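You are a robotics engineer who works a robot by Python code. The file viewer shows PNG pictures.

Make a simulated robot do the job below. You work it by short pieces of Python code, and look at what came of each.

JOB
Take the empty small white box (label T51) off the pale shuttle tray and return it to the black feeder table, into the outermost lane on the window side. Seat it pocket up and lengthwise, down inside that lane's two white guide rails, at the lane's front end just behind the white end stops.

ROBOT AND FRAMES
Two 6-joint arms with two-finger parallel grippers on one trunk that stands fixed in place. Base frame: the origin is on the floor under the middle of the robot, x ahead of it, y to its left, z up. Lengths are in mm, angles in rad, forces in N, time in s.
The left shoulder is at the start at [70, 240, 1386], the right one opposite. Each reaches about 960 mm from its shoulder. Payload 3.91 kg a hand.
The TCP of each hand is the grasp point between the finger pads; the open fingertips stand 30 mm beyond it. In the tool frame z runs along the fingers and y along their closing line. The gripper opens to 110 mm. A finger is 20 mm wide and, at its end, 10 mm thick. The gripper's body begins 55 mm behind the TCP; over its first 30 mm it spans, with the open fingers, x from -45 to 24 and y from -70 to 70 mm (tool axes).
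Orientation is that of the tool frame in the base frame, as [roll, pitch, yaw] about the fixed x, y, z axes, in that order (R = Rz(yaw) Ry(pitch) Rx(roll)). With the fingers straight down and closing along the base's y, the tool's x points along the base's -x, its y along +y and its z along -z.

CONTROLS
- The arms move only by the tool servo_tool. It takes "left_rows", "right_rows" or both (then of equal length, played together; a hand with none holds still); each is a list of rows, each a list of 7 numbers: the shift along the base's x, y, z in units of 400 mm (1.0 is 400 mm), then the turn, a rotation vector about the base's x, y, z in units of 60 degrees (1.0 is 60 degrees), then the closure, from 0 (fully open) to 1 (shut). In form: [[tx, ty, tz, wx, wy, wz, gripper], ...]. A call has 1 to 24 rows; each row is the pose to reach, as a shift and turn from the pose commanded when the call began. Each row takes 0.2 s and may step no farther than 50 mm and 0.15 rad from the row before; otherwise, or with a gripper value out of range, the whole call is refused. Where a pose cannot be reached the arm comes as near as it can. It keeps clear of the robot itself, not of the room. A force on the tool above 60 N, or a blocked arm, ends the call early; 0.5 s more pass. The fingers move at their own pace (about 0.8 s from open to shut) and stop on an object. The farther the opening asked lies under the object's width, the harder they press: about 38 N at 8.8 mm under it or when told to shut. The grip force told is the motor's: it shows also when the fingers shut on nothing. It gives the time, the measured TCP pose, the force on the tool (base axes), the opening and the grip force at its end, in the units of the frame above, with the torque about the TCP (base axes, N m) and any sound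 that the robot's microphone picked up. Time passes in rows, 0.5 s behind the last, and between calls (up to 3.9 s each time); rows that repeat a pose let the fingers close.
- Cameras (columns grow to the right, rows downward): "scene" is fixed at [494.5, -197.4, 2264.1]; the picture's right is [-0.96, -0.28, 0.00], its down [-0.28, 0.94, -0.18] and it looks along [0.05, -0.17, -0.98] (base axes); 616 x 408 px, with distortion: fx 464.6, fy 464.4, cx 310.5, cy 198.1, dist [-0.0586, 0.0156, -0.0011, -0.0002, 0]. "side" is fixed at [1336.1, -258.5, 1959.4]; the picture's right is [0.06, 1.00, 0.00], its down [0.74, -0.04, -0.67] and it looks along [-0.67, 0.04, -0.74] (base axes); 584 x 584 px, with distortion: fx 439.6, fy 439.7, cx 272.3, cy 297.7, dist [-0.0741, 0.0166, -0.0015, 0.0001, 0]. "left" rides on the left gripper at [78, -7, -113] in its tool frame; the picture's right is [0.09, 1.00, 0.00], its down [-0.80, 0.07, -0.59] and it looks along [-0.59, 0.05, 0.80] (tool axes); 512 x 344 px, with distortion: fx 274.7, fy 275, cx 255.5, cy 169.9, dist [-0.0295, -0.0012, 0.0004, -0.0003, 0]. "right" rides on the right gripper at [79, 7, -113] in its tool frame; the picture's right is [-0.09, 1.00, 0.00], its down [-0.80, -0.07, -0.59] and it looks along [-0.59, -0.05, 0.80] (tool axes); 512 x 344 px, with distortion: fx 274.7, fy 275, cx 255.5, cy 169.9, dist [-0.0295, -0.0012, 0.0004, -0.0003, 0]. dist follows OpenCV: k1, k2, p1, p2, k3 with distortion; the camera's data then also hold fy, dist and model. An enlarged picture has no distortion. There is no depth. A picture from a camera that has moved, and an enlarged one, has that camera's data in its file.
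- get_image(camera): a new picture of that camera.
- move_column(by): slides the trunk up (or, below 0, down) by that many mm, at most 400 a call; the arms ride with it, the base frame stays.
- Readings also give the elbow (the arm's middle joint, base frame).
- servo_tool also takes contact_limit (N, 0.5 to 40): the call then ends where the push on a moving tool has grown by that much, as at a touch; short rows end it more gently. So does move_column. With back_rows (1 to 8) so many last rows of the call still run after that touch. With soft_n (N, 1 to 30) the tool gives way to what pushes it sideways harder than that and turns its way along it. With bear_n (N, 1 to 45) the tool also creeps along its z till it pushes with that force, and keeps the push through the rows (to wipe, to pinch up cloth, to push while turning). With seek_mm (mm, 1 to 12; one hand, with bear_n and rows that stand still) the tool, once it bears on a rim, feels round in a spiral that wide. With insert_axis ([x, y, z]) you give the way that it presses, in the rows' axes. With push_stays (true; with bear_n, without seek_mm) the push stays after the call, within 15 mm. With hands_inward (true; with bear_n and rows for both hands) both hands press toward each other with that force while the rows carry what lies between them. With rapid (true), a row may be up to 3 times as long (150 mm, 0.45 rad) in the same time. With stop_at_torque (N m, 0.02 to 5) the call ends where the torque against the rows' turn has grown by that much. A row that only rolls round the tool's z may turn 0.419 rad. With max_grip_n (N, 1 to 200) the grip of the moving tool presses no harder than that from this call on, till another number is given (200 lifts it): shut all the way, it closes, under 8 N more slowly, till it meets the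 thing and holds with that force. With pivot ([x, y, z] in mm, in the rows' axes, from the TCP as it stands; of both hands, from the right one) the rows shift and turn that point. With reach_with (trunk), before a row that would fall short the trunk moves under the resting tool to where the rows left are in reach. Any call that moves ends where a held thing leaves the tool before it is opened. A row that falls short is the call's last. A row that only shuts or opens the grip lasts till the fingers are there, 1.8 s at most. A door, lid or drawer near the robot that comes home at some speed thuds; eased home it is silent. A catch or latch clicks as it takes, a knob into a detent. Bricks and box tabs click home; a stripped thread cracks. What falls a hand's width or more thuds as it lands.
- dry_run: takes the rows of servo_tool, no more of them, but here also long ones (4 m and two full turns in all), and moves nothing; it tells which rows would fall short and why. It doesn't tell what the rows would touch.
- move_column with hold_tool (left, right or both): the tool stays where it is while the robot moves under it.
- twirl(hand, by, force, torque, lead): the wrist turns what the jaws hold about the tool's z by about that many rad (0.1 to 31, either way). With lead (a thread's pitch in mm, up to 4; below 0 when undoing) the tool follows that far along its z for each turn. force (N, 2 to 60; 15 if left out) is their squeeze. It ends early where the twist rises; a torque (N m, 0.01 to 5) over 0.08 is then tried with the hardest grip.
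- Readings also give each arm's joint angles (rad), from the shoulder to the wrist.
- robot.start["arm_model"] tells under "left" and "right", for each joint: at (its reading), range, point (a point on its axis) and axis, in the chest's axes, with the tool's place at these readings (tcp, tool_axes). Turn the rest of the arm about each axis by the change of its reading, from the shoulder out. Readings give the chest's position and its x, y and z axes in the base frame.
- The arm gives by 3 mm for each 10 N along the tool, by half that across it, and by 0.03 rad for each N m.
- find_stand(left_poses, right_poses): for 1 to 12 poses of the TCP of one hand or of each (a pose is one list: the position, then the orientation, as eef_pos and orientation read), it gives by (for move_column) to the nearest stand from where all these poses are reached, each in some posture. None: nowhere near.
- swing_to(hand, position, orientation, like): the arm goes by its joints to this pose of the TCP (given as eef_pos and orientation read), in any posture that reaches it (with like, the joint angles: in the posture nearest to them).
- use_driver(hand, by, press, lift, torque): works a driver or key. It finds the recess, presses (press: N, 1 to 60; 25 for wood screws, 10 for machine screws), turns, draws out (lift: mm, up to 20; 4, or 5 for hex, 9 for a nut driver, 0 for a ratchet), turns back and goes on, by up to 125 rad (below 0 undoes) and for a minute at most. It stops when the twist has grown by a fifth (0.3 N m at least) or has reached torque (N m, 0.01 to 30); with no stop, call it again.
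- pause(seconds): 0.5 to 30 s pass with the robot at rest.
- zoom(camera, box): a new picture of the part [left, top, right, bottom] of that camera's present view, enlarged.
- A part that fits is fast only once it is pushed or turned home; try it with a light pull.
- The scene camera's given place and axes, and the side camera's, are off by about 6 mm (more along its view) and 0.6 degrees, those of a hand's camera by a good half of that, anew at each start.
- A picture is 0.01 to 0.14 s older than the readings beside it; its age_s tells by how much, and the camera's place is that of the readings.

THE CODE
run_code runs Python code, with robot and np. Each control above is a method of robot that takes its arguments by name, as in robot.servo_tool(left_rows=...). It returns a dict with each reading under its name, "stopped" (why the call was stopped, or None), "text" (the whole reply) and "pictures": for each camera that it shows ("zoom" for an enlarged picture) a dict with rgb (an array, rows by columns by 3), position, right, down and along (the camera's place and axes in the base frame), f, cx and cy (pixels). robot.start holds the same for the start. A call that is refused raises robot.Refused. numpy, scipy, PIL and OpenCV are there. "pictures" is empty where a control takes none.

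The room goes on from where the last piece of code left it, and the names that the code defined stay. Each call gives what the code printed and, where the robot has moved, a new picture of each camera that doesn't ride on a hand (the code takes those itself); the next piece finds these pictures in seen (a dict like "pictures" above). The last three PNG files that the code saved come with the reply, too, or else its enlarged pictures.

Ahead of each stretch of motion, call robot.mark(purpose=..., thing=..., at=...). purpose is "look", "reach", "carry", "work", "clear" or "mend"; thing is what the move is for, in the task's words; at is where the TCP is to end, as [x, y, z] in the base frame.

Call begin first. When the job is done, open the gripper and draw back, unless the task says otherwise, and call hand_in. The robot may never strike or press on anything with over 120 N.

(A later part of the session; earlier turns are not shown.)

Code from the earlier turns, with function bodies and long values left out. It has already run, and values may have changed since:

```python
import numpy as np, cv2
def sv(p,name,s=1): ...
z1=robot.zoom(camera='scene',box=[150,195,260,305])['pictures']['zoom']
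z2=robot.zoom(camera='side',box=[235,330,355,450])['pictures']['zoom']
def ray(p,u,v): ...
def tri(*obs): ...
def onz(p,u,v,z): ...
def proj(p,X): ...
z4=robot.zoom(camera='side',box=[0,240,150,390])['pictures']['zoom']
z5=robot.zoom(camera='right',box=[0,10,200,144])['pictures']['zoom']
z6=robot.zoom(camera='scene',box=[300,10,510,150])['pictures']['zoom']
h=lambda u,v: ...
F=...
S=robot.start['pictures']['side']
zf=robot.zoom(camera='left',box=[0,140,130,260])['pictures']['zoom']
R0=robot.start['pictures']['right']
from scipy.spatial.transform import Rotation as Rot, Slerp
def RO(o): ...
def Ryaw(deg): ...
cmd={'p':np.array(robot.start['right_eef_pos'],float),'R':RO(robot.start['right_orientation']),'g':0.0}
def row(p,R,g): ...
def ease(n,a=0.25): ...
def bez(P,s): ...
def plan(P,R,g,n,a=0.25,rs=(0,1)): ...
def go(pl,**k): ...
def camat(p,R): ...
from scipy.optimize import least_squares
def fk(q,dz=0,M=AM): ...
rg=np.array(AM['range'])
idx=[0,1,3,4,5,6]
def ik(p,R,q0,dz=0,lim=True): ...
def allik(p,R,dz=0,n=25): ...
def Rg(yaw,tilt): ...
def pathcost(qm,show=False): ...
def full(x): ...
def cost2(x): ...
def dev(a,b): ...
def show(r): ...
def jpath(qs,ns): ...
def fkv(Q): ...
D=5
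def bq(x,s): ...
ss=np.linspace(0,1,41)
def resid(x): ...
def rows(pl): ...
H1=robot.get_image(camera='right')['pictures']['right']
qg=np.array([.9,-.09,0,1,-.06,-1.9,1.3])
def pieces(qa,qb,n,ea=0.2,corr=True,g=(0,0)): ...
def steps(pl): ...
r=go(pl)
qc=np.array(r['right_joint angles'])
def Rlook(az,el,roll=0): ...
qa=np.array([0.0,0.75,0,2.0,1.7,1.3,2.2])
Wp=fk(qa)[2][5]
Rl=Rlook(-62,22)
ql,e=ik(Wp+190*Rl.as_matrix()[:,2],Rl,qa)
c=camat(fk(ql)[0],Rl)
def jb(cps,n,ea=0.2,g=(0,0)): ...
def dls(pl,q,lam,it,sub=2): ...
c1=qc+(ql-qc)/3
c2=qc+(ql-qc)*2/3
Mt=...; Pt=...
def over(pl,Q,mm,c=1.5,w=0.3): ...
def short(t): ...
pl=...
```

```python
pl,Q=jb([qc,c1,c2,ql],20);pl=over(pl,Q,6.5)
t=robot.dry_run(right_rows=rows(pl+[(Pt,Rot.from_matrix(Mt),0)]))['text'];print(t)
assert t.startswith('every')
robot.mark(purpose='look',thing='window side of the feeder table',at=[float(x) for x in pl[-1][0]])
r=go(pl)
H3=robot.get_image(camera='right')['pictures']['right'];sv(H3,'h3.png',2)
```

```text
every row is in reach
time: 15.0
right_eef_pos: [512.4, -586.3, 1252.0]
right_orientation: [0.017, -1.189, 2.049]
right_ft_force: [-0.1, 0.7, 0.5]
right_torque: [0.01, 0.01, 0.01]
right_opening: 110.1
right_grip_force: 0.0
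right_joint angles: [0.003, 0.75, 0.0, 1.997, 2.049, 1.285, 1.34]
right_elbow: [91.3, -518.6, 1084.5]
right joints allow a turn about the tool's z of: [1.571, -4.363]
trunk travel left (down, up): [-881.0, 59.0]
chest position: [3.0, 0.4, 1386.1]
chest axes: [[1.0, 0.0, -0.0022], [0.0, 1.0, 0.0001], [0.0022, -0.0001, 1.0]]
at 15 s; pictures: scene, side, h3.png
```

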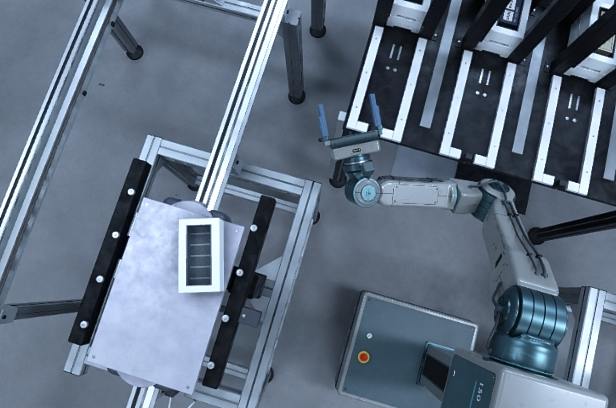

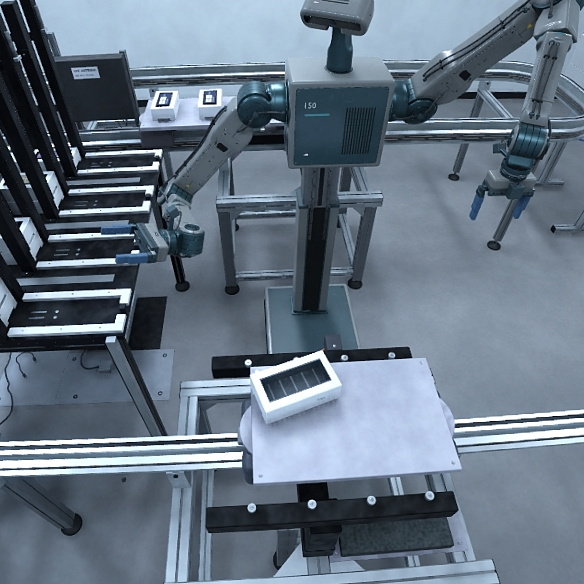

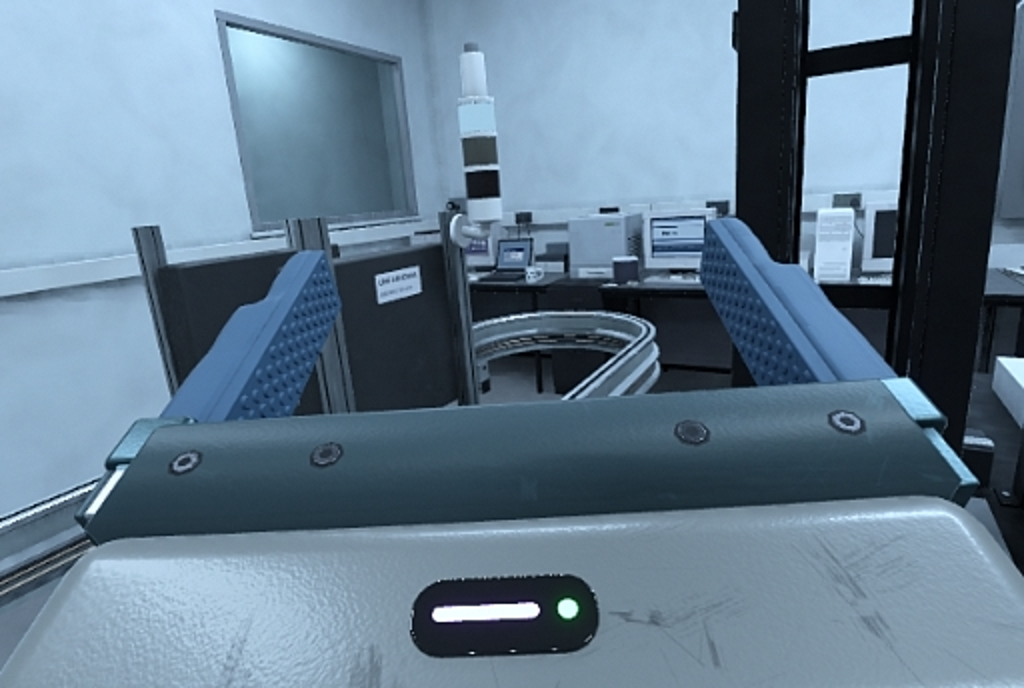

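```python
qc=np.array(r['right_joint angles']);q0=qc
ppre=np.array([742,-182,1135.]);Rpre=Rot.from_euler('y',-9,degrees=True)*Rg(-71.6,5)
qp,e=ik(ppre,Rpre,qg);print(qp,e,'direct',dev(q0,qp))
def resid(x):
    Q=bq(x,ss);P,M,E=fkv(Q);Rr=Rot.from_matrix(M);w=(Rr[1:]*Rr[:-1].inv()).as_rotvec()
    return np.r_[np.diff(P,axis=0).ravel(),200*w.ravel(),70*np.diff(Q,axis=0).ravel(),np.clip(1135-P[:,2],0,None),.3*np.clip(1060-E[:,2],0,None)]
x0=np.array([(q0+(qp-q0)*k/D)[idx] for k in range(1,D)]).ravel()
sol=least_squares(resid,x0,bounds=(np.tile(rg[idx,0]+.04,D-1),np.tile(rg[idx,1]-.04,D-1)))
Q=bq(sol.x,ss);P,M,E=fkv(Q);Rr=Rot.from_matrix(M)
print(np.linalg.norm(np.diff(P,axis=0),axis=1).sum(),(Rr[1:]*Rr[:-1].inv()).magnitude().sum())
for i in range(0,41,2): print(ss[i].round(2),Q[i],P[i].round(),M[i][:,2],E[i].round())
cps=[q0]+[full(v) for v in sol.x.reshape(-1,6)]+[qp]
for n,ea in((24,.15),(24,.1),(22,.1)):
    pl,Q=jb(cps,n,ea,g=(0,0.42))
    print(n,steps(pl),short(robot.dry_run(right_rows=rows(pl))['text']),pl[-1][0])
    print(dls(pl,qc,.02,20)[:,4])
```

```text
[ 0.88 -0.14  0.    1.26 -0.2  -1.96  1.26] 3.112016289249663e-13 direct (np.float64(115.51531395974088), np.float64(1118.7659415817834))
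492.81647751507666 3.116162243667163
0.0 [0.   0.75 0.   2.   2.05 1.28 1.34] [ 509. -587. 1254.] [ 0.44 -0.82  0.37] [  90. -520. 1086.]
0.05 [-0.03  0.73  0.    1.98  1.97  1.12  1.35] [ 527. -567. 1243.] [ 0.55 -0.72  0.42] [  81. -513. 1079.]
0.1 [-0.05  0.72  0.    1.95  1.88  0.97  1.37] [ 542. -550. 1234.] [ 0.65 -0.61  0.47] [  73. -510. 1077.]
0.15 [-0.07  0.72  0.    1.92  1.79  0.82  1.4 ] [ 556. -534. 1226.] [ 0.73 -0.48  0.49] [  68. -511. 1078.]
0.2 [-0.07  0.73  0.    1.89  1.69  0.67  1.44] [ 571. -517. 1218.] [ 0.8  -0.34  0.49] [  67. -514. 1080.]
0.25 [-0.06  0.74  0.    1.86  1.59  0.52  1.48] [ 587. -499. 1210.] [ 0.86 -0.21  0.46] [  69. -516. 1082.]
0.3 [-0.04  0.74  0.    1.84  1.5   0.36  1.53] [ 603. -480. 1202.] [ 0.91 -0.07  0.4 ] [  76. -518. 1083.]
0.35 [-0.01  0.74  0.    1.83  1.4   0.19  1.56] [ 620. -459. 1194.] [0.95 0.05 0.32] [  86. -517. 1083.]
0.4 [0.04 0.72 0.   1.81 1.31 0.01 1.6 ] [ 635. -438. 1186.] [0.96 0.15 0.22] [ 100. -512. 1080.]
0.45 [ 0.09  0.7   0.    1.81  1.22 -0.18  1.63] [ 650. -417. 1179.] [0.96 0.24 0.11] [ 118. -504. 1076.]
0.5 [ 0.16  0.66  0.    1.8   1.12 -0.38  1.64] [ 663. -397. 1173.] [ 0.95  0.3  -0.01] [ 140. -492. 1070.]
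0.55 [ 0.23  0.61  0.    1.8   1.03 -0.59  1.65] [ 676. -377. 1167.] [ 0.93  0.34 -0.14] [ 165. -475. 1063.]
0.6 [ 0.3   0.55  0.    1.79  0.92 -0.79  1.64] [ 688. -357. 1162.] [ 0.9   0.35 -0.27] [ 193. -454. 1058.]
0.65 [ 0.38  0.47  0.    1.78  0.81 -1.    1.62] [ 698. -338. 1158.] [ 0.86  0.34 -0.39] [ 223. -427. 1054.]
0.7 [ 0.45  0.39  0.    1.76  0.69 -1.2   1.59] [ 707. -318. 1154.] [ 0.8   0.31 -0.51] [ 254. -395. 1054.]
0.75 [ 0.53  0.3   0.    1.73  0.56 -1.38  1.55] [ 715. -298. 1151.] [ 0.73  0.27 -0.63] [ 284. -360. 1058.]
0.8 [ 0.6   0.2   0.    1.68  0.42 -1.55  1.49] [ 721. -276. 1148.] [ 0.65  0.22 -0.73] [ 313. -322. 1066.]
0.85 [ 0.67  0.1   0.    1.62  0.27 -1.7   1.43] [ 726. -253. 1144.] [ 0.54  0.16 -0.82] [ 338. -284. 1079.]
0.9 [ 0.74  0.01  0.    1.53  0.12 -1.82  1.37] [ 730. -228. 1141.] [ 0.43  0.1  -0.9 ] [ 360. -246. 1096.]
0.95 [ 0.81 -0.07  0.    1.41 -0.04 -1.91  1.31] [ 735. -203. 1138.] [ 0.3   0.02 -0.95] [ 378. -212. 1118.]
1.0 [ 0.88 -0.14  0.    1.26 -0.2  -1.96  1.26] [ 742. -182. 1135.] [ 0.18 -0.08 -0.98] [ 394. -184. 1143.]
24 (np.float64(26.5), np.float64(0.167)) every row is in reach [ 745.55 -180.87 1132.31]
[ 2.04  2.01  1.95  1.86  1.77  1.67  1.58  1.48  1.38  1.32  1.23  1.13  1.03  0.93  0.82  0.7   0.58  0.44  0.29  0.14 -0.01 -0.12 -0.18 -0.2 ]
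24 (np.float64(25.1), np.float64(0.161)) every row is in reach [ 745.55 -180.87 1132.31]
[ 2.04  1.99  1.91  1.82  1.73  1.64  1.55  1.46  1.36  1.35  1.23  1.13  1.04  0.94  0.84  0.73  0.61  0.49  0.35  0.21  0.06 -0.08 -0.17 -0.2 ]
22 (np.float64(27.4), np.float64(0.178)) every row is in reach [ 745.55 -180.87 1132.31]
[ 2.03  1.98  1.89  1.79  1.69  1.59  1.49  1.39  1.3   1.24  1.13  1.03  0.92  0.81  0.69  0.56  0.41  0.26  0.1  -0.06 -0.17 -0.2 ]
at 15 s; pictures: scene, side
```

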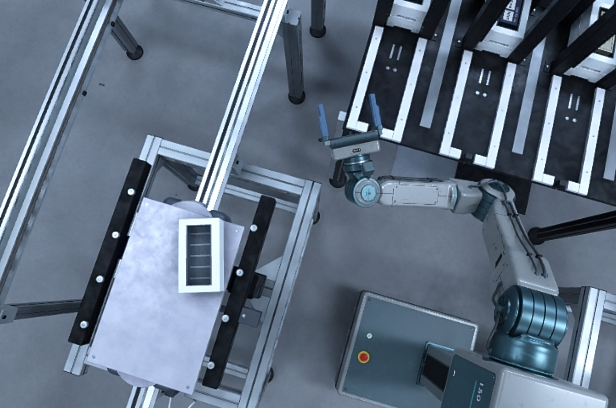

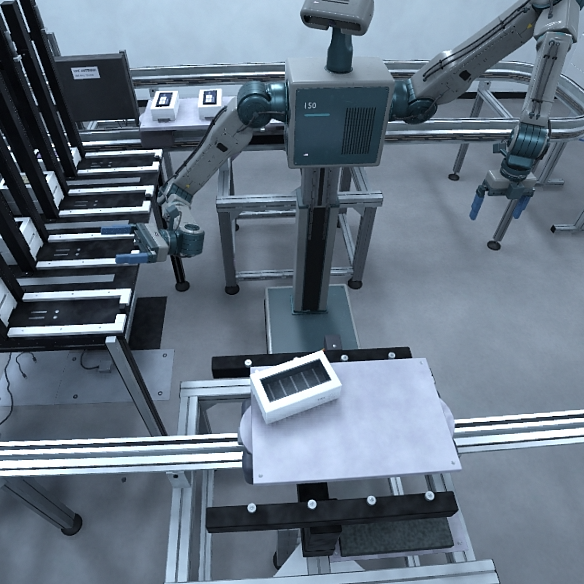

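```python
def jb2(cps,n,ea,g,smax=1):
    sd=np.linspace(0,smax,201);Q=np.array([bez(cps,t) for t in sd]);P,M,E=fkv(Q)
    Rr=Rot.from_matrix(M);v=(Rr*Rr[0].inv()).as_rotvec();L=np.r_[0,np.cumsum(np.linalg.norm(np.diff(v,axis=0),axis=1))]
    e=ease(n,ea);s=np.interp(e*L[-1],L,sd);Q=np.array([bez(cps,t) for t in s]);P2,M2,_=fkv(Q)
    dP=cmd['p']-P[0];dR=cmd['R']*Rr[0].inv()
    return [(p+dP,dR*Rot.from_matrix(m),g[0]+(g[1]-g[0])*min(1,t*1.5)) for p,m,t in zip(P2,M2,e)],Q
for smax in (1,.99,.98,.97,.96,.95):
    pl,Q=jb2(cps,24,0.1,(0,0.42),smax)
    if steps(pl)[1]<0.149: break
t=robot.dry_run(right_rows=rows(pl+[(np.array([735,-350,1085.]),Rg(-75,8),0.42)]))['text'];print(smax,steps(pl),t,pl[-1][0])
assert t.startswith('every')
robot.mark(purpose='reach',thing='small white box T51',at=[746,-188,1055])
r=go(pl)
H4=robot.get_image(camera='right')['pictures']['right'];sv(H4,'h4.png',2)
```

```text
Traceback (most recent call last):
  File "code28", line 11, in <module>
    t=robot.dry_run(right_rows=rows(pl+[(np.array([735,-350,1085.]),Rg(-75,8),0.42)]))['text'];print(smax,steps(pl),t,pl[-1][0])
      ~~~~~~~~~~~~~^^^^^^^^^^^^^^^^^^^^^^^^^^^^^^^^^^^^^^^^^^^^^^^^^^^^^^^^^^^^^^^^^^^
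Refused: the rows must be a list of 1 to 24 entries
at 15 s; pictures: none, as the robot has not moved
```

```python
t=robot.dry_run(right_rows=rows(pl[:-1]+[(np.array([735,-350,1085.]),Rg(-75,8),0.42)]))['text'];print(smax,steps(pl),t,pl[-1][0])
assert t.startswith('every')
robot.mark(purpose='reach',thing='small white box T51',at=[746,-188,1055])
r=go(pl)
H4=robot.get_image(camera='right')['pictures']['right'];sv(H4,'h4.png',2)
```

```text
0.99 (np.float64(25.8), np.float64(0.147)) every row is in reach [ 743.84 -184.69 1132.78]
time: 21.0
right_eef_pos: [744.2, -185.6, 1133.2]
right_orientation: [2.961, 0.121, 1.869]
right_ft_force: [-0.6, 0.3, 1.1]
right_torque: [0.01, 0.04, 0.0]
right_opening: 62.9
right_grip_force: 0.0
right_joint angles: [0.86, -0.126, 0.0, 1.302, -0.173, -1.955, 1.267]
right_elbow: [390.5, -187.7, 1134.1]
right joints allow a turn about the tool's z of: [1.745, -4.189]
trunk travel left (down, up): [-881.0, 59.0]
chest position: [4.0, 2.0, 1384.9]
chest axes: [[1.0, 0.0, -0.0032], [0.0, 1.0, -0.0009], [0.0032, 0.0009, 1.0]]
at 21 s; pictures: scene, side, h4.png
```

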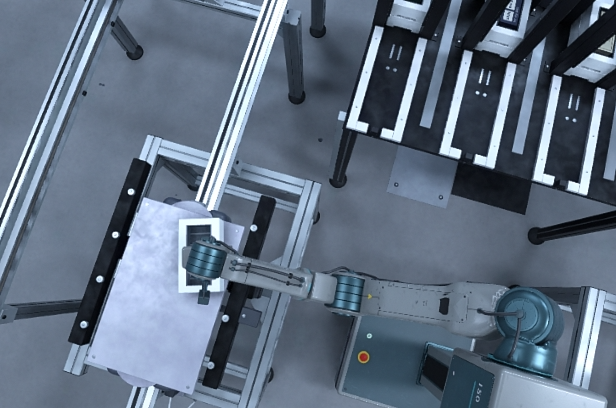

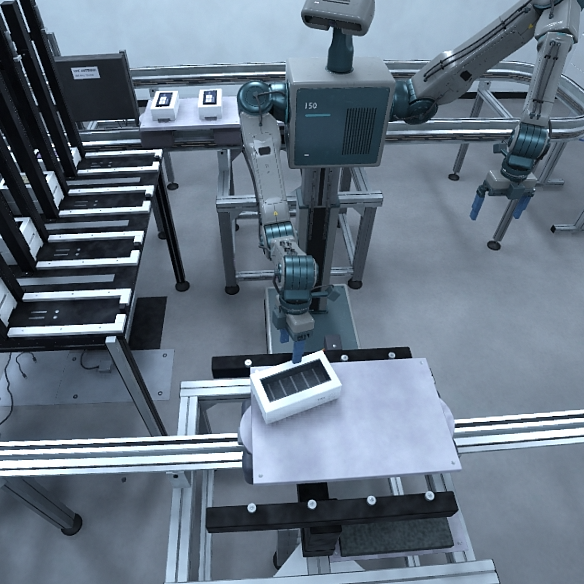

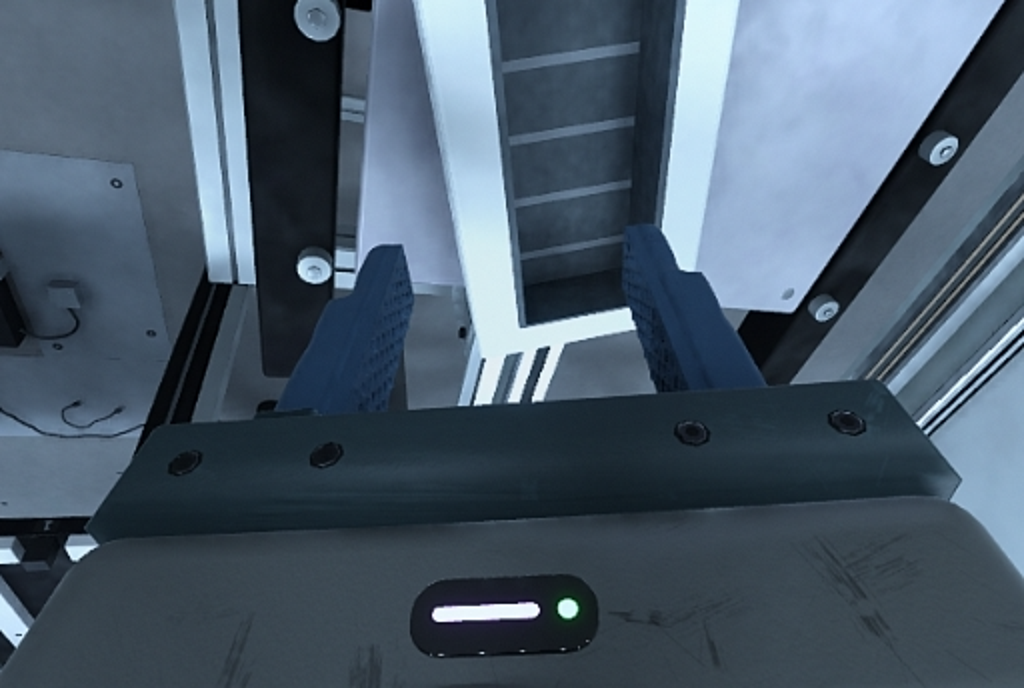

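```python
r4=r
a1=robot.zoom(camera='right',box=[130,0,390,190])['pictures']['zoom']; sv(a1,'a1.png',2)
a2=robot.zoom(camera='side',box=[225,310,445,530])['pictures']['zoom']; sv(a2,'a2.png',2)
a3=robot.zoom(camera='scene',box=[90,180,290,313])['pictures']['zoom']; sv(a3,'a3.png',2)
```

```text
at 21 s; pictures: a1.png, a2.png, a3.png
```

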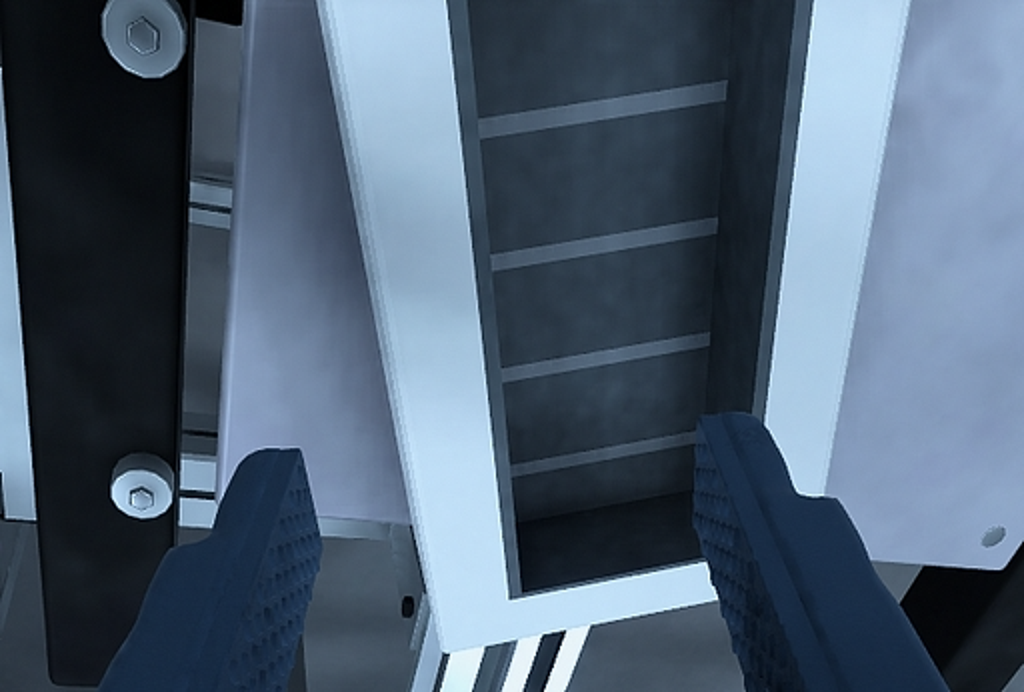

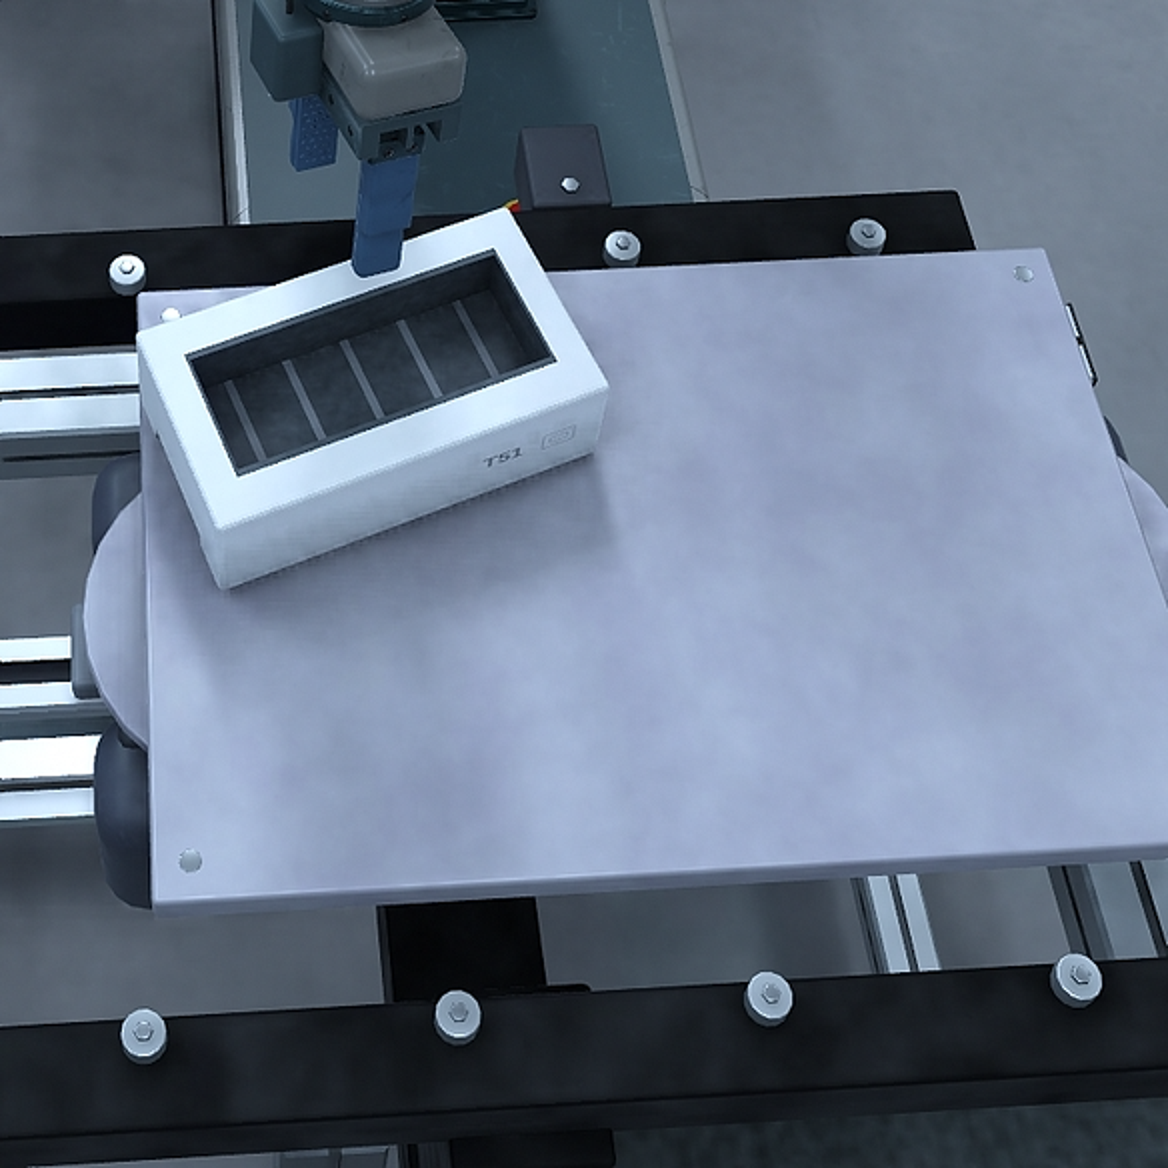

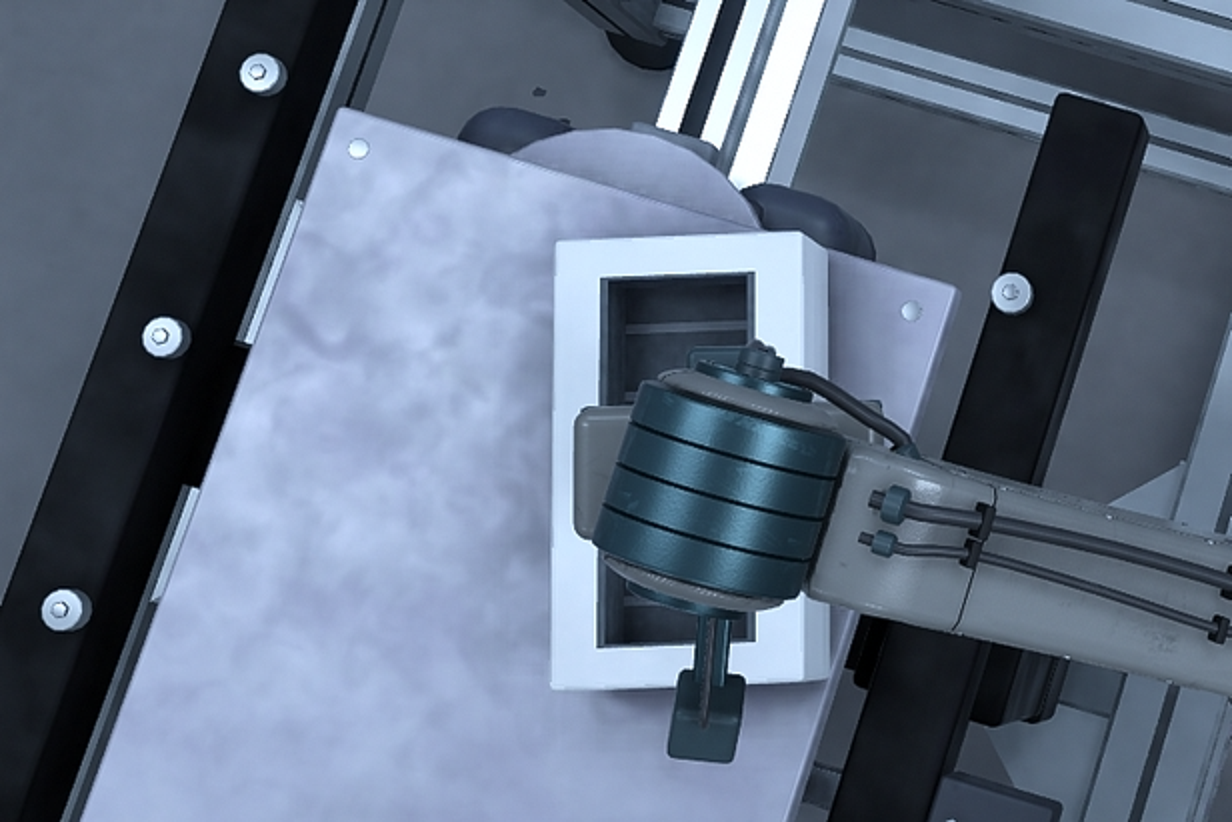

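```python
OBS=[]
def ob(name,cam,p,u,v,s=2,sig=0.25):
    if s!=1: u,v=(u+.5)/s-.5,(v+.5)/s-.5
    OBS.append((name,cam,p,ray(p,u,v)[1],sig/(275 if cam in('right','left') else 450)))
for k,(a,b,c) in F.items():
    sg=0.4 if 'stop' in k else 0.2
    ob(k,'scene',z6,*a,sig=sg);ob(k,'side',z4,*b,sig=sg)
    if c: ob(k,'right',z5,*c,sig=sg)
for k,a,b in [('p++',(237,338),(468,241)),('p+-',(239,112),(169,350)),('p--',(334,109),(120,236)),('p-+',(333,335),(410,136))]:
    ob(k,'scene',z1,*a,s=1);ob(k,'side',z2,*b,s=1)
for k,a,b in [('b+-',(212,89),(152,399)),('b--',(364,84),(75,216)),('b-+',(365,358),(421,98)),('b++',(209,363),(516,265))]:
    ob(k,'scene',z1,*a,s=1,sig=.5);ob(k,'side',z2,*b,s=1,sig=.5)
ob('p--','right',a1,510,600)
ob('n1','right',a1,141,498);ob('n1','side',a2,127,267);ob('n1','scene',a3,1010,292);ob('n1','right',R0,651,380,sig=.5)
ob('n2','right',a1,143,35);ob('n2','scene',z1,438,287,s=1);ob('n2','left',zf,178,64,s=1.5,sig=.5) if False else None
ob('t+-','right',a1,993,536);ob('t+-','side',a2,190,860);ob('t+-','scene',a3,358,148);ob('t+-','right',H1,490,344,sig=.6)
ob('f1','right',H4,828,312,sig=.6);ob('f1','side',a2,143,1030);ob('f1','scene',a3,258,72);ob('f1','right',H1,519,331,sig=.7)
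ob('f2','right',H4,946,151,sig=.6);ob('f2','side',a2,459,1011);ob('f2','scene',a3,161,336);ob('f2','right',H1,423,315,sig=.7)
ob('f3','side',a2,771,992);ob('f3','scene',a3,60,609);ob('f3','right',H1,248,288,sig=.7)
ob('n3','side',a2,623,243);ob('n3','right',R0,1005,355,sig=.7)
ob('blk','side',a2,570,184);ob('blk','right',R0,878,326,sig=.6)
ob('t--','scene',a3,911,311);ob('t--','side',z2,107,199,s=1)
ob('t++','side',S,453,463,s=1,sig=.6);ob('t++','right',H1,173,292,sig=.7)
cams=['scene','side','right']
def camfix(p,x):
    B=np.c_[p['right'],p['down'],p['along']];dR=B@Rot.from_rotvec(x[3:]).as_matrix()@np.linalg.inv(B)
    q=dict(p);q['position']=np.array(p['position'])+B@x[:3]
    for k in('right','down','along'): q[k]=dR@p[k]
    return q,dR
T4=(np.array(r4['right_eef_pos']),RO(r4['right_orientation']));T0=(np.array(robot.start['right_eef_pos']),RO(robot.start['right_orientation']))
FING=[(a1,h(300,449),T4,-62.9/2),(a1,h(700,416),T4,62.9/2),(R0,h(325,252),T0,-55),(R0,h(707,221),T0,55)]
def bundle():
    names=sorted({o[0] for o in OBS})
    X0=[]
    for n in names:
        A=np.zeros((3,3));b=np.zeros(3)
        for o in OBS:
            if o[0]==n: M=np.eye(3)-np.outer(o[3],o[3]);A+=M;b+=M@o[2]['position']
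        X0.append(np.linalg.solve(A,b))
    def res(x):
        cx={c:x[6*i:6*i+6] for i,c in enumerate(cams)};X=x[21:].reshape(-1,3);out=[]
        for n,c,p,d,sg in OBS:
            q,dR=camfix(p,cx[c]);v=X[names.index(n)]-q['position'];out+=list(np.cross(v/np.linalg.norm(v),dR@d)/sg)
        for p,uv,T,y in FING:
            q,dR=camfix(p,cx['right']);v=T[0]+T[1].apply([10+x[18],y+np.sign(y)*x[20],30+x[19]])-q['position']
            out+=list(np.cross(v/np.linalg.norm(v),dR@ray(p,*uv)[1])/(0.7/275))
        for c,(a,b) in zip(cams,[(5,.007),(5,.007),(2.5,.004)]): out+=list(cx[c][:3]/a)+list(cx[c][3:]/b)
        out+=list(x[18:21]/1.5)
        return np.array(out)
    s=least_squares(res,np.r_[np.zeros(21),np.ravel(X0)],x_scale='jac',loss='soft_l1',f_scale=2)
    return {c:s.x[6*i:6*i+6] for i,c in enumerate(cams)},dict(zip(names,s.x[21:].reshape(-1,3))),s
CX,PT,s=bundle()
for c in cams: print(c,CX[c][:3],np.degrees(CX[c][3:]))
print(s.x[18:21],np.sqrt(np.mean(s.fun**2)),np.abs(s.fun).max())
for k,v in PT.items(): print(k,v)
```

```text
scene [ 1.05  2.16 -3.44] [-0.1   0.11 -0.02]
side [-2.64  2.19  0.64] [-0.19 -0.09 -0.05]
right [-2.06  0.73 -2.36] [0.09 0.25 0.02]
[-0.4   0.05  0.93] 4.511395299231296 44.9585645721026
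b++ [ 810.97  -67.45 1042.81]
b+- [ 872.4  -250.37 1042.33]
b-+ [ 707.8  -101.01 1040.82]
b-- [ 769.19 -284.58 1040.26]
blk [638.46 -50.65 959.78]
dot inner [ 418.38 -898.3   900.48]
dot outer [ 442.17 -898.21  900.43]
f1 [1055.53 -290.64  968.  ]
f2 [1055.49 -160.61  968.3 ]
f3 [1055.44  -30.53  969.69]
inner scr back [ 358.57 -978.06  914.6 ]
inner scr front [ 357.99 -738.74  915.11]
inner scr mid [ 358.27 -858.36  914.22]
n1 [ 684.75 -290.38  968.5 ]
n2 [ 685.   -160.87  966.58]
n3 [683.56 -29.83 969.08]
outer scr back [ 501.72 -978.14  914.13]
outer scr front [ 502.11 -738.81  915.03]
outer scr mid [ 501.94 -858.29  914.91]
p++ [ 797.29  -89.44 1044.75]
p+- [ 848.02 -240.68 1043.44]
p-+ [ 733.57 -110.23 1044.41]
p-- [ 783.63 -261.91 1043.08]
stop inner corner [ 407.25 -696.06  914.36]
stop inner root [ 372.31 -696.57  913.27]
stop outer corner [ 452.36 -696.29  914.33]
stop outer root [ 487.1  -696.9   913.76]
t++ [994.33 166.49 980.96]
t+- [ 992.79 -268.83  981.29]
t-- [ 723.91 -268.16  982.67]
at 21 s; pictures: none, as the robot has not moved
```

```python
e=np.linalg.norm(s.fun[:3*len(OBS)].reshape(-1,3),axis=1)
print([(o[0],o[1],round(x,1)) for o,x in zip(OBS,e) if x>2.5], s.fun[3*len(OBS):])
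OBS=[o for o,x in zip(OBS,e) if x<6]
cnt={}
for o in OBS: cnt[o[0]]=cnt.get(o[0],0)+1
OBS=[o for o in OBS if cnt[o[0]]>1]
CX,PT,s=bundle()
for c in cams: print(c,CX[c][:3],np.degrees(CX[c][3:]))
print(s.x[18:21],np.sqrt(np.mean(s.fun**2)),np.abs(s.fun).max())
for k,v in PT.items(): print(k,v)
```

```text
[('f3', 'right', np.float64(52.0)), ('n3', 'right', np.float64(53.7))] [ 1.49 -0.69  0.59  1.68 -0.72  1.36 -1.57 -1.65 -0.07 -1.22 -1.14 -0.98  0.21  0.43 -0.69 -0.25  0.27 -0.06 -0.53  0.44  0.13 -0.47 -0.23 -0.11 -0.83  0.29
 -0.95  0.37  1.08  0.07 -0.26  0.03  0.62]
scene [ 0.75  2.37 -1.49] [-0.08  0.11  0.01]
side [-1.9   2.97  3.07] [-0.22 -0.15  0.04]
right [-1.98  0.73 -1.75] [0.07 0.24 0.03]
[-0.62  0.11  0.82] 0.3380867219098122 1.699424267912727
b++ [ 811.43  -68.32 1041.71]
b+- [ 872.66 -251.01 1041.56]
b-+ [ 708.33 -101.77 1039.59]
b-- [ 769.54 -285.13 1039.38]
blk [639.38 -51.58 959.05]
dot inner [ 418.75 -898.11  900.25]
dot outer [ 442.52 -898.02  900.23]
f1 [1055.51 -291.3   967.75]
f2 [1055.55 -161.47  967.97]
f3 [1055.69  -31.98  968.82]
inner scr back [ 358.97 -977.71  914.46]
inner scr front [ 358.47 -738.77  914.57]
inner scr mid [ 358.69 -858.23  913.88]
n1 [ 685.05 -290.91  967.96]
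n2 [ 685.27 -161.4   965.84]
outer scr back [ 501.96 -977.83  914.06]
outer scr front [ 502.51 -738.8   914.69]
outer scr mid [ 502.26 -858.14  914.72]
p++ [ 797.75  -90.27 1043.65]
p+- [ 848.31 -241.32 1042.62]
p-+ [ 734.08 -111.   1043.23]
p-- [ 783.99 -262.57 1042.41]
stop inner corner [ 407.73 -696.11  913.83]
stop inner root [ 372.81 -696.63  912.68]
stop outer corner [ 452.82 -696.33  913.87]
stop outer root [ 487.55 -696.93  913.35]
t++ [994.53 165.03 980.49]
t+- [ 992.94 -269.4   980.97]
t-- [ 724.33 -268.79  981.76]
at 21 s; pictures: none, as the robot has not moved
```

```python
fx=lambda p,c:camfix(p,CX[c])[0]
th=np.radians(18.45);ex=np.array([np.cos(th),np.sin(th),0]);ey=np.array([-np.sin(th),np.cos(th),0]);bc=np.array([790.7,-176.4,1041])
A1=fx(a1,'right')
for uv in[(727,91),(717,225),(710,339)]:
    o,d=ray(A1,*h(*uv));X=o+d*((bc+31.4*ex-o)@ex)/(d@ex);print('rib',X,(X-bc)@ey)
for n,uv,z in[('outer',(322,0),1040),('outer',(432,600),1040),('liner o',(447,0),1042.8),('liner i',(468,0),1042.8),('liner i',(521,590),1042.8),('far liner',(812,0),1042.8),('far outer',(908,0),1040)]:
    X=onz(A1,*h(*uv),z);print(n,round((X-bc)@ex,1),round((X-bc)@ey,1))
pg=bc-42.9*ex;pg[2]=1047;Rgr=Rg(-71.55,8)
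def carry(p0): return [[p0[0],p0[1],1100],[760,-230,1090],[745,-480,1085],[600,-760,1075],[387.5,-803,1060],[387.5,-803,995]]
test=[(pg,Rgr,.42)]+[(bez([pg]+carry(pg),s),Rg(-71.55-18.45*s,8),1) for s in np.linspace(.05,1,16)]+[(np.array([387.5,-800,966]),Rg(-90,8),1)]
print(robot.dry_run(right_rows=rows(test))['text'])
q=qg
for p,R,_ in test:
    q,e=ik(p,R,q,lim=False);print(p.round(),q)
```

```text
rib [ 811.27 -138.83 1009.58] 29.13067107339292
rib [ 820.84 -167.52 1009.06] -1.112180927726447
rib [ 830.4  -196.17 1009.59] -31.312785451047215
outer -54.7 63.0
outer -54.3 -76.4
liner o -33.7 60.9
liner i -30.1 60.4
liner i -30.5 -76.5
far liner 33.3 52.5
far outer 54.0 49.4
every row is in reach
[ 750. -190. 1047.] [ 0.88 -0.12  0.    1.01 -0.22 -1.85  1.28]
[ 750. -192. 1061.] [ 0.89 -0.12  0.    1.03 -0.22 -1.88  1.29]
[ 751. -202. 1073.] [ 0.9  -0.11  0.    1.04 -0.21 -1.91  1.29]
[ 750. -223. 1080.] [ 0.9  -0.07  0.    1.06 -0.19 -1.93  1.29]
[ 747. -255. 1084.] [ 0.9  -0.02  0.    1.08 -0.16 -1.95  1.28]
[ 739. -300. 1086.] [ 0.88  0.06  0.    1.12 -0.11 -1.96  1.26]
[ 726. -355. 1086.] [ 0.86  0.15  0.    1.16 -0.03 -1.98  1.24]
[ 706. -417. 1084.] [ 0.82  0.27  0.    1.2   0.06 -1.98  1.22]
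[ 679. -483. 1081.] [ 0.77  0.4   0.    1.22  0.17 -1.97  1.2 ]
[ 645. -551. 1077.] [ 0.71  0.55  0.    1.24  0.3  -1.94  1.19]
[ 606. -616. 1072.] [ 0.64  0.7   0.    1.24  0.45 -1.89  1.18]
[ 561. -674. 1066.] [ 0.53  0.84  0.    1.24  0.6  -1.82  1.18]
[ 514. -724. 1058.] [ 0.4   0.99  0.    1.24  0.77 -1.72  1.18]
[ 468. -761. 1047.] [ 0.23  1.12  0.    1.23  0.95 -1.6   1.2 ]
[ 428. -786. 1034.] [ 0.03  1.25  0.    1.23  1.12 -1.44  1.22]
[ 399. -800. 1017.] [-0.15  1.33  0.    1.23  1.26 -1.3   1.25]
[ 388. -803.  995.] [-0.18  1.31  0.    1.22  1.26 -1.26  1.25]
[ 388. -800.  966.] [-0.13  1.23  0.    1.18  1.16 -1.28  1.23]
at 21 s; pictures: scene, side
```

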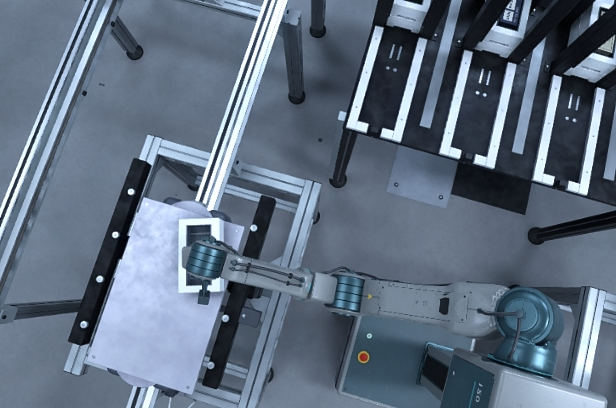

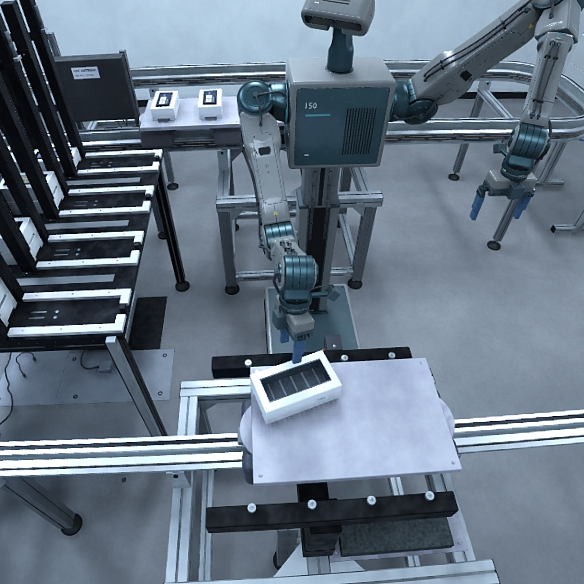

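```python
pg=bc-43*ex+2.5*ey;pg[2]=1047
pl=plan([[pg[0],pg[1],1100],pg],Rgr,0.56,8,a=0.35,rs=(0,0.6))
pl+=[(pg,Rgr,0.56),(pg,Rgr,1.0)]
print(steps(pl));t=robot.dry_run(right_rows=rows(pl))['text'];print(t)
assert t.startswith('every')
robot.mark(purpose='reach',thing='small white box T51',at=[float(x) for x in pg])
r=go(pl);rgrip=r
H5=robot.get_image(camera='right')['pictures']['right'];sv(H5,'h5.png',2)
b1=robot.zoom(camera='side',box=[235,330,355,450])['pictures']['zoom']; sv(b1,'b1.png',1.5)
g5=robot.zoom(camera='right',box=[190,0,490,200])['pictures']['zoom']
```

```text
(np.float64(16.6), np.float64(0.058))
every row is in reach
time: 23.8
right_eef_pos: [749.2, -187.6, 1045.5]
right_orientation: [-3.141, 0.139, 1.89]
right_ft_force: [-0.8, -1.0, 0.2]
right_mean force: [-0.04, -0.37, 0.09]
right_torque: [-0.01, 0.09, 0.04]
right_opening: 23.6
right_grip_force: 38.1
right_joint angles: [0.862, -0.124, 0.0, 1.044, -0.225, -1.869, 1.272]
right_elbow: [391.0, -188.6, 1137.7]
right joints allow a turn about the tool's z of: [1.745, -4.189]
trunk travel left (down, up): [-881.0, 59.0]
chest position: [3.8, 2.1, 1384.9]
chest axes: [[1.0, 0.0, -0.003], [0.0, 1.0, -0.001], [0.003, 0.001, 1.0]]
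at 24 s; pictures: scene, side, h5.png, b1.png
```

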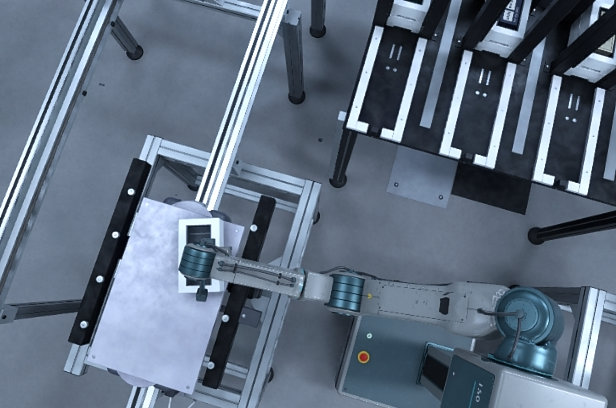

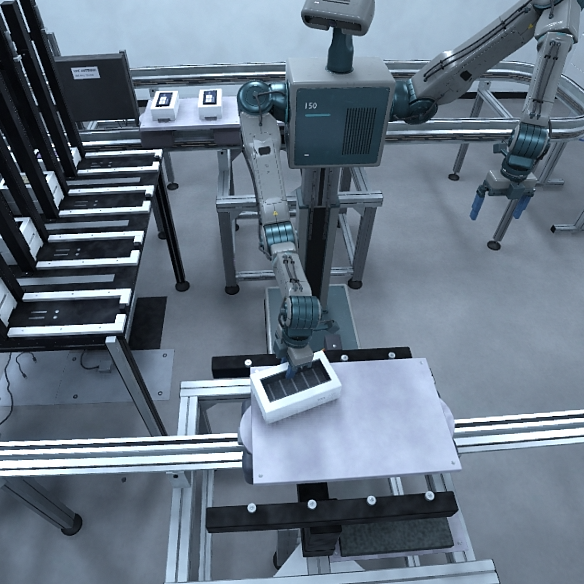

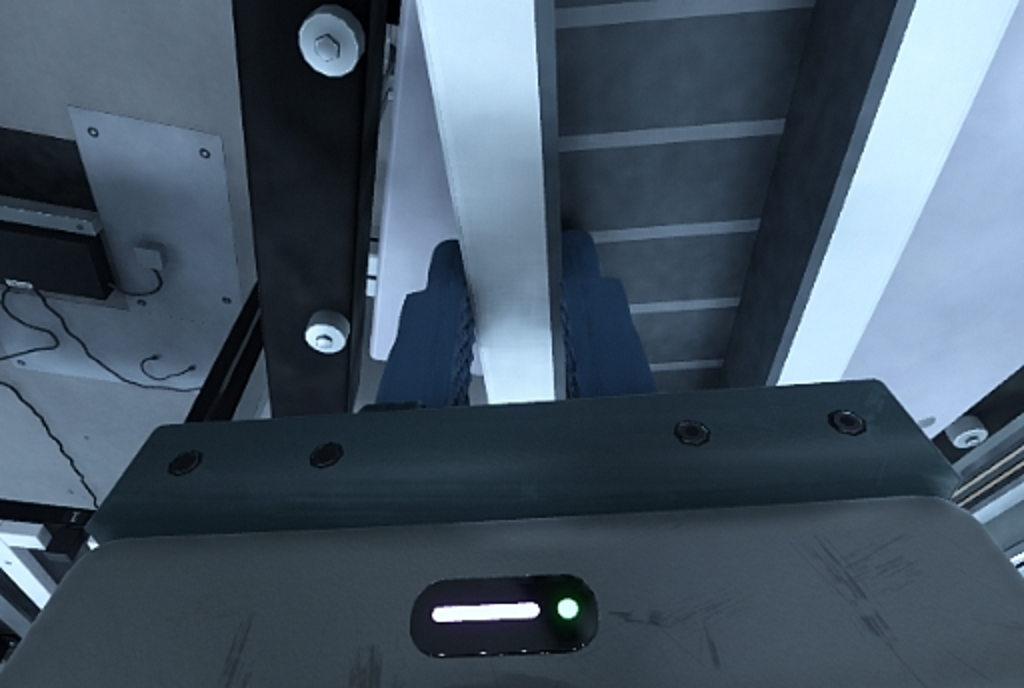

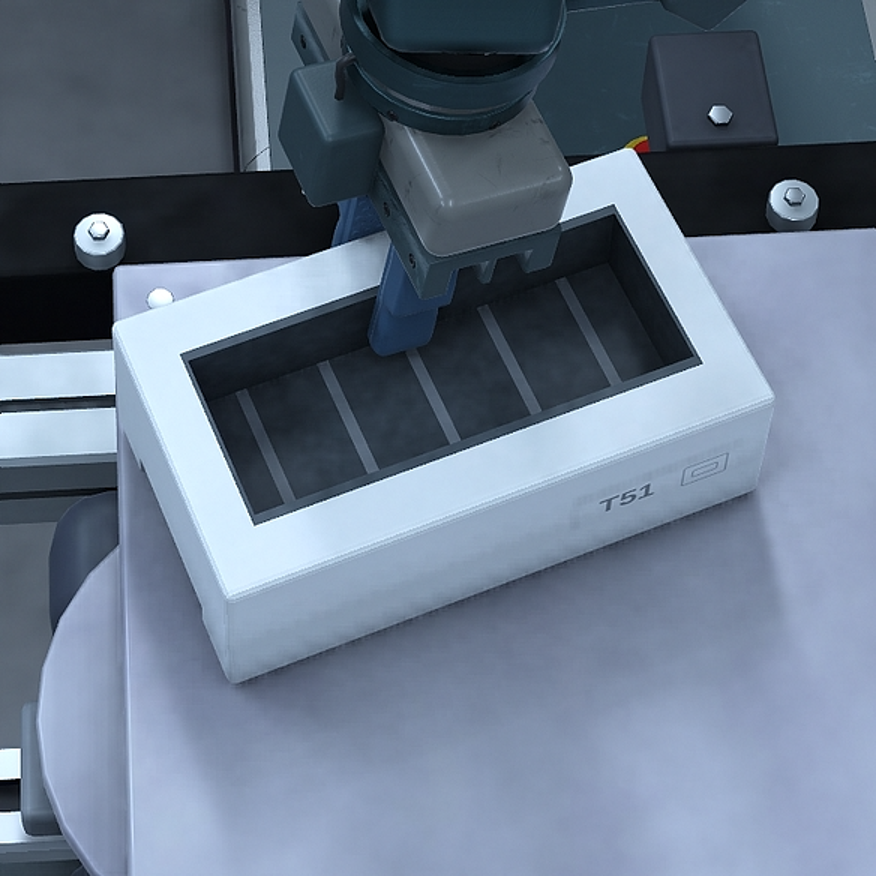

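```python
ph=np.array([387.8,-797,992.])
cp=[[pg[0],pg[1],1108],[760,-215,1088],[752,-480,1080],[605,-765,1075],[ph[0],ph[1],1060],ph]
pl=plan(cp,Rg(-90.1,8),1.0,24,a=0.28,rs=(0.05,0.9))
print(steps(pl),np.array([w[0] for w in pl]).round()[[0,1,2,3,4,-5,-4,-3,-2,-1]]);t=robot.dry_run(right_rows=rows(pl))['text'];print(t)
assert t.startswith('every') and steps(pl)[0]<50
robot.mark(purpose='carry',thing='small white box T51',at=[388,-792,965])
r=go(pl);rh=r
H6=robot.get_image(camera='right')['pictures']['right'];sv(H6,'h6.png',2)
b2=robot.zoom(camera='side',box=[20,255,140,355])['pictures']['zoom']; sv(b2,'b2.png',2)
b3=robot.zoom(camera='scene',box=[310,45,460,150])['pictures']['zoom']; sv(b3,'b3.png',2)
```

```text
(np.float64(46.0), np.float64(0.022)) [[ 749. -188. 1050.]
 [ 749. -189. 1061.]
 [ 750. -197. 1075.]
 [ 750. -220. 1083.]
 [ 747. -250. 1086.]
 [ 422. -786. 1029.]
 [ 402. -793. 1017.]
 [ 391. -796. 1005.]
 [ 388. -797.  995.]
 [ 388. -797.  992.]]
every row is in reach
time: 29.4
right_eef_pos: [388.1, -799.3, 994.2]
right_orientation: [3.137, 0.138, 1.565]
right_ft_force: [0.4, 1.1, 2.1]
right_torque: [0.04, -0.03, 0.01]
right_opening: 0.0
right_grip_force: 29.7
right_joint angles: [-0.234, 1.346, 0.0, 1.239, 1.297, -1.229, 1.279]
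right_elbow: [67.2, -638.9, 1293.2]
right joints allow a turn about the tool's z of: [1.745, -4.189]
trunk travel left (down, up): [-881.0, 59.0]
chest position: [3.1, -1.6, 1384.1]
chest axes: [[1.0, 0.0, -0.0017], [0.0, 1.0, 0.0006], [0.0017, -0.0006, 1.0]]
stopped in row 24 (right hand): the held thing left the tool; the commanded pose is now the measured one
at 29 s; pictures: scene, side, h6.png, b2.png, b3.png
```

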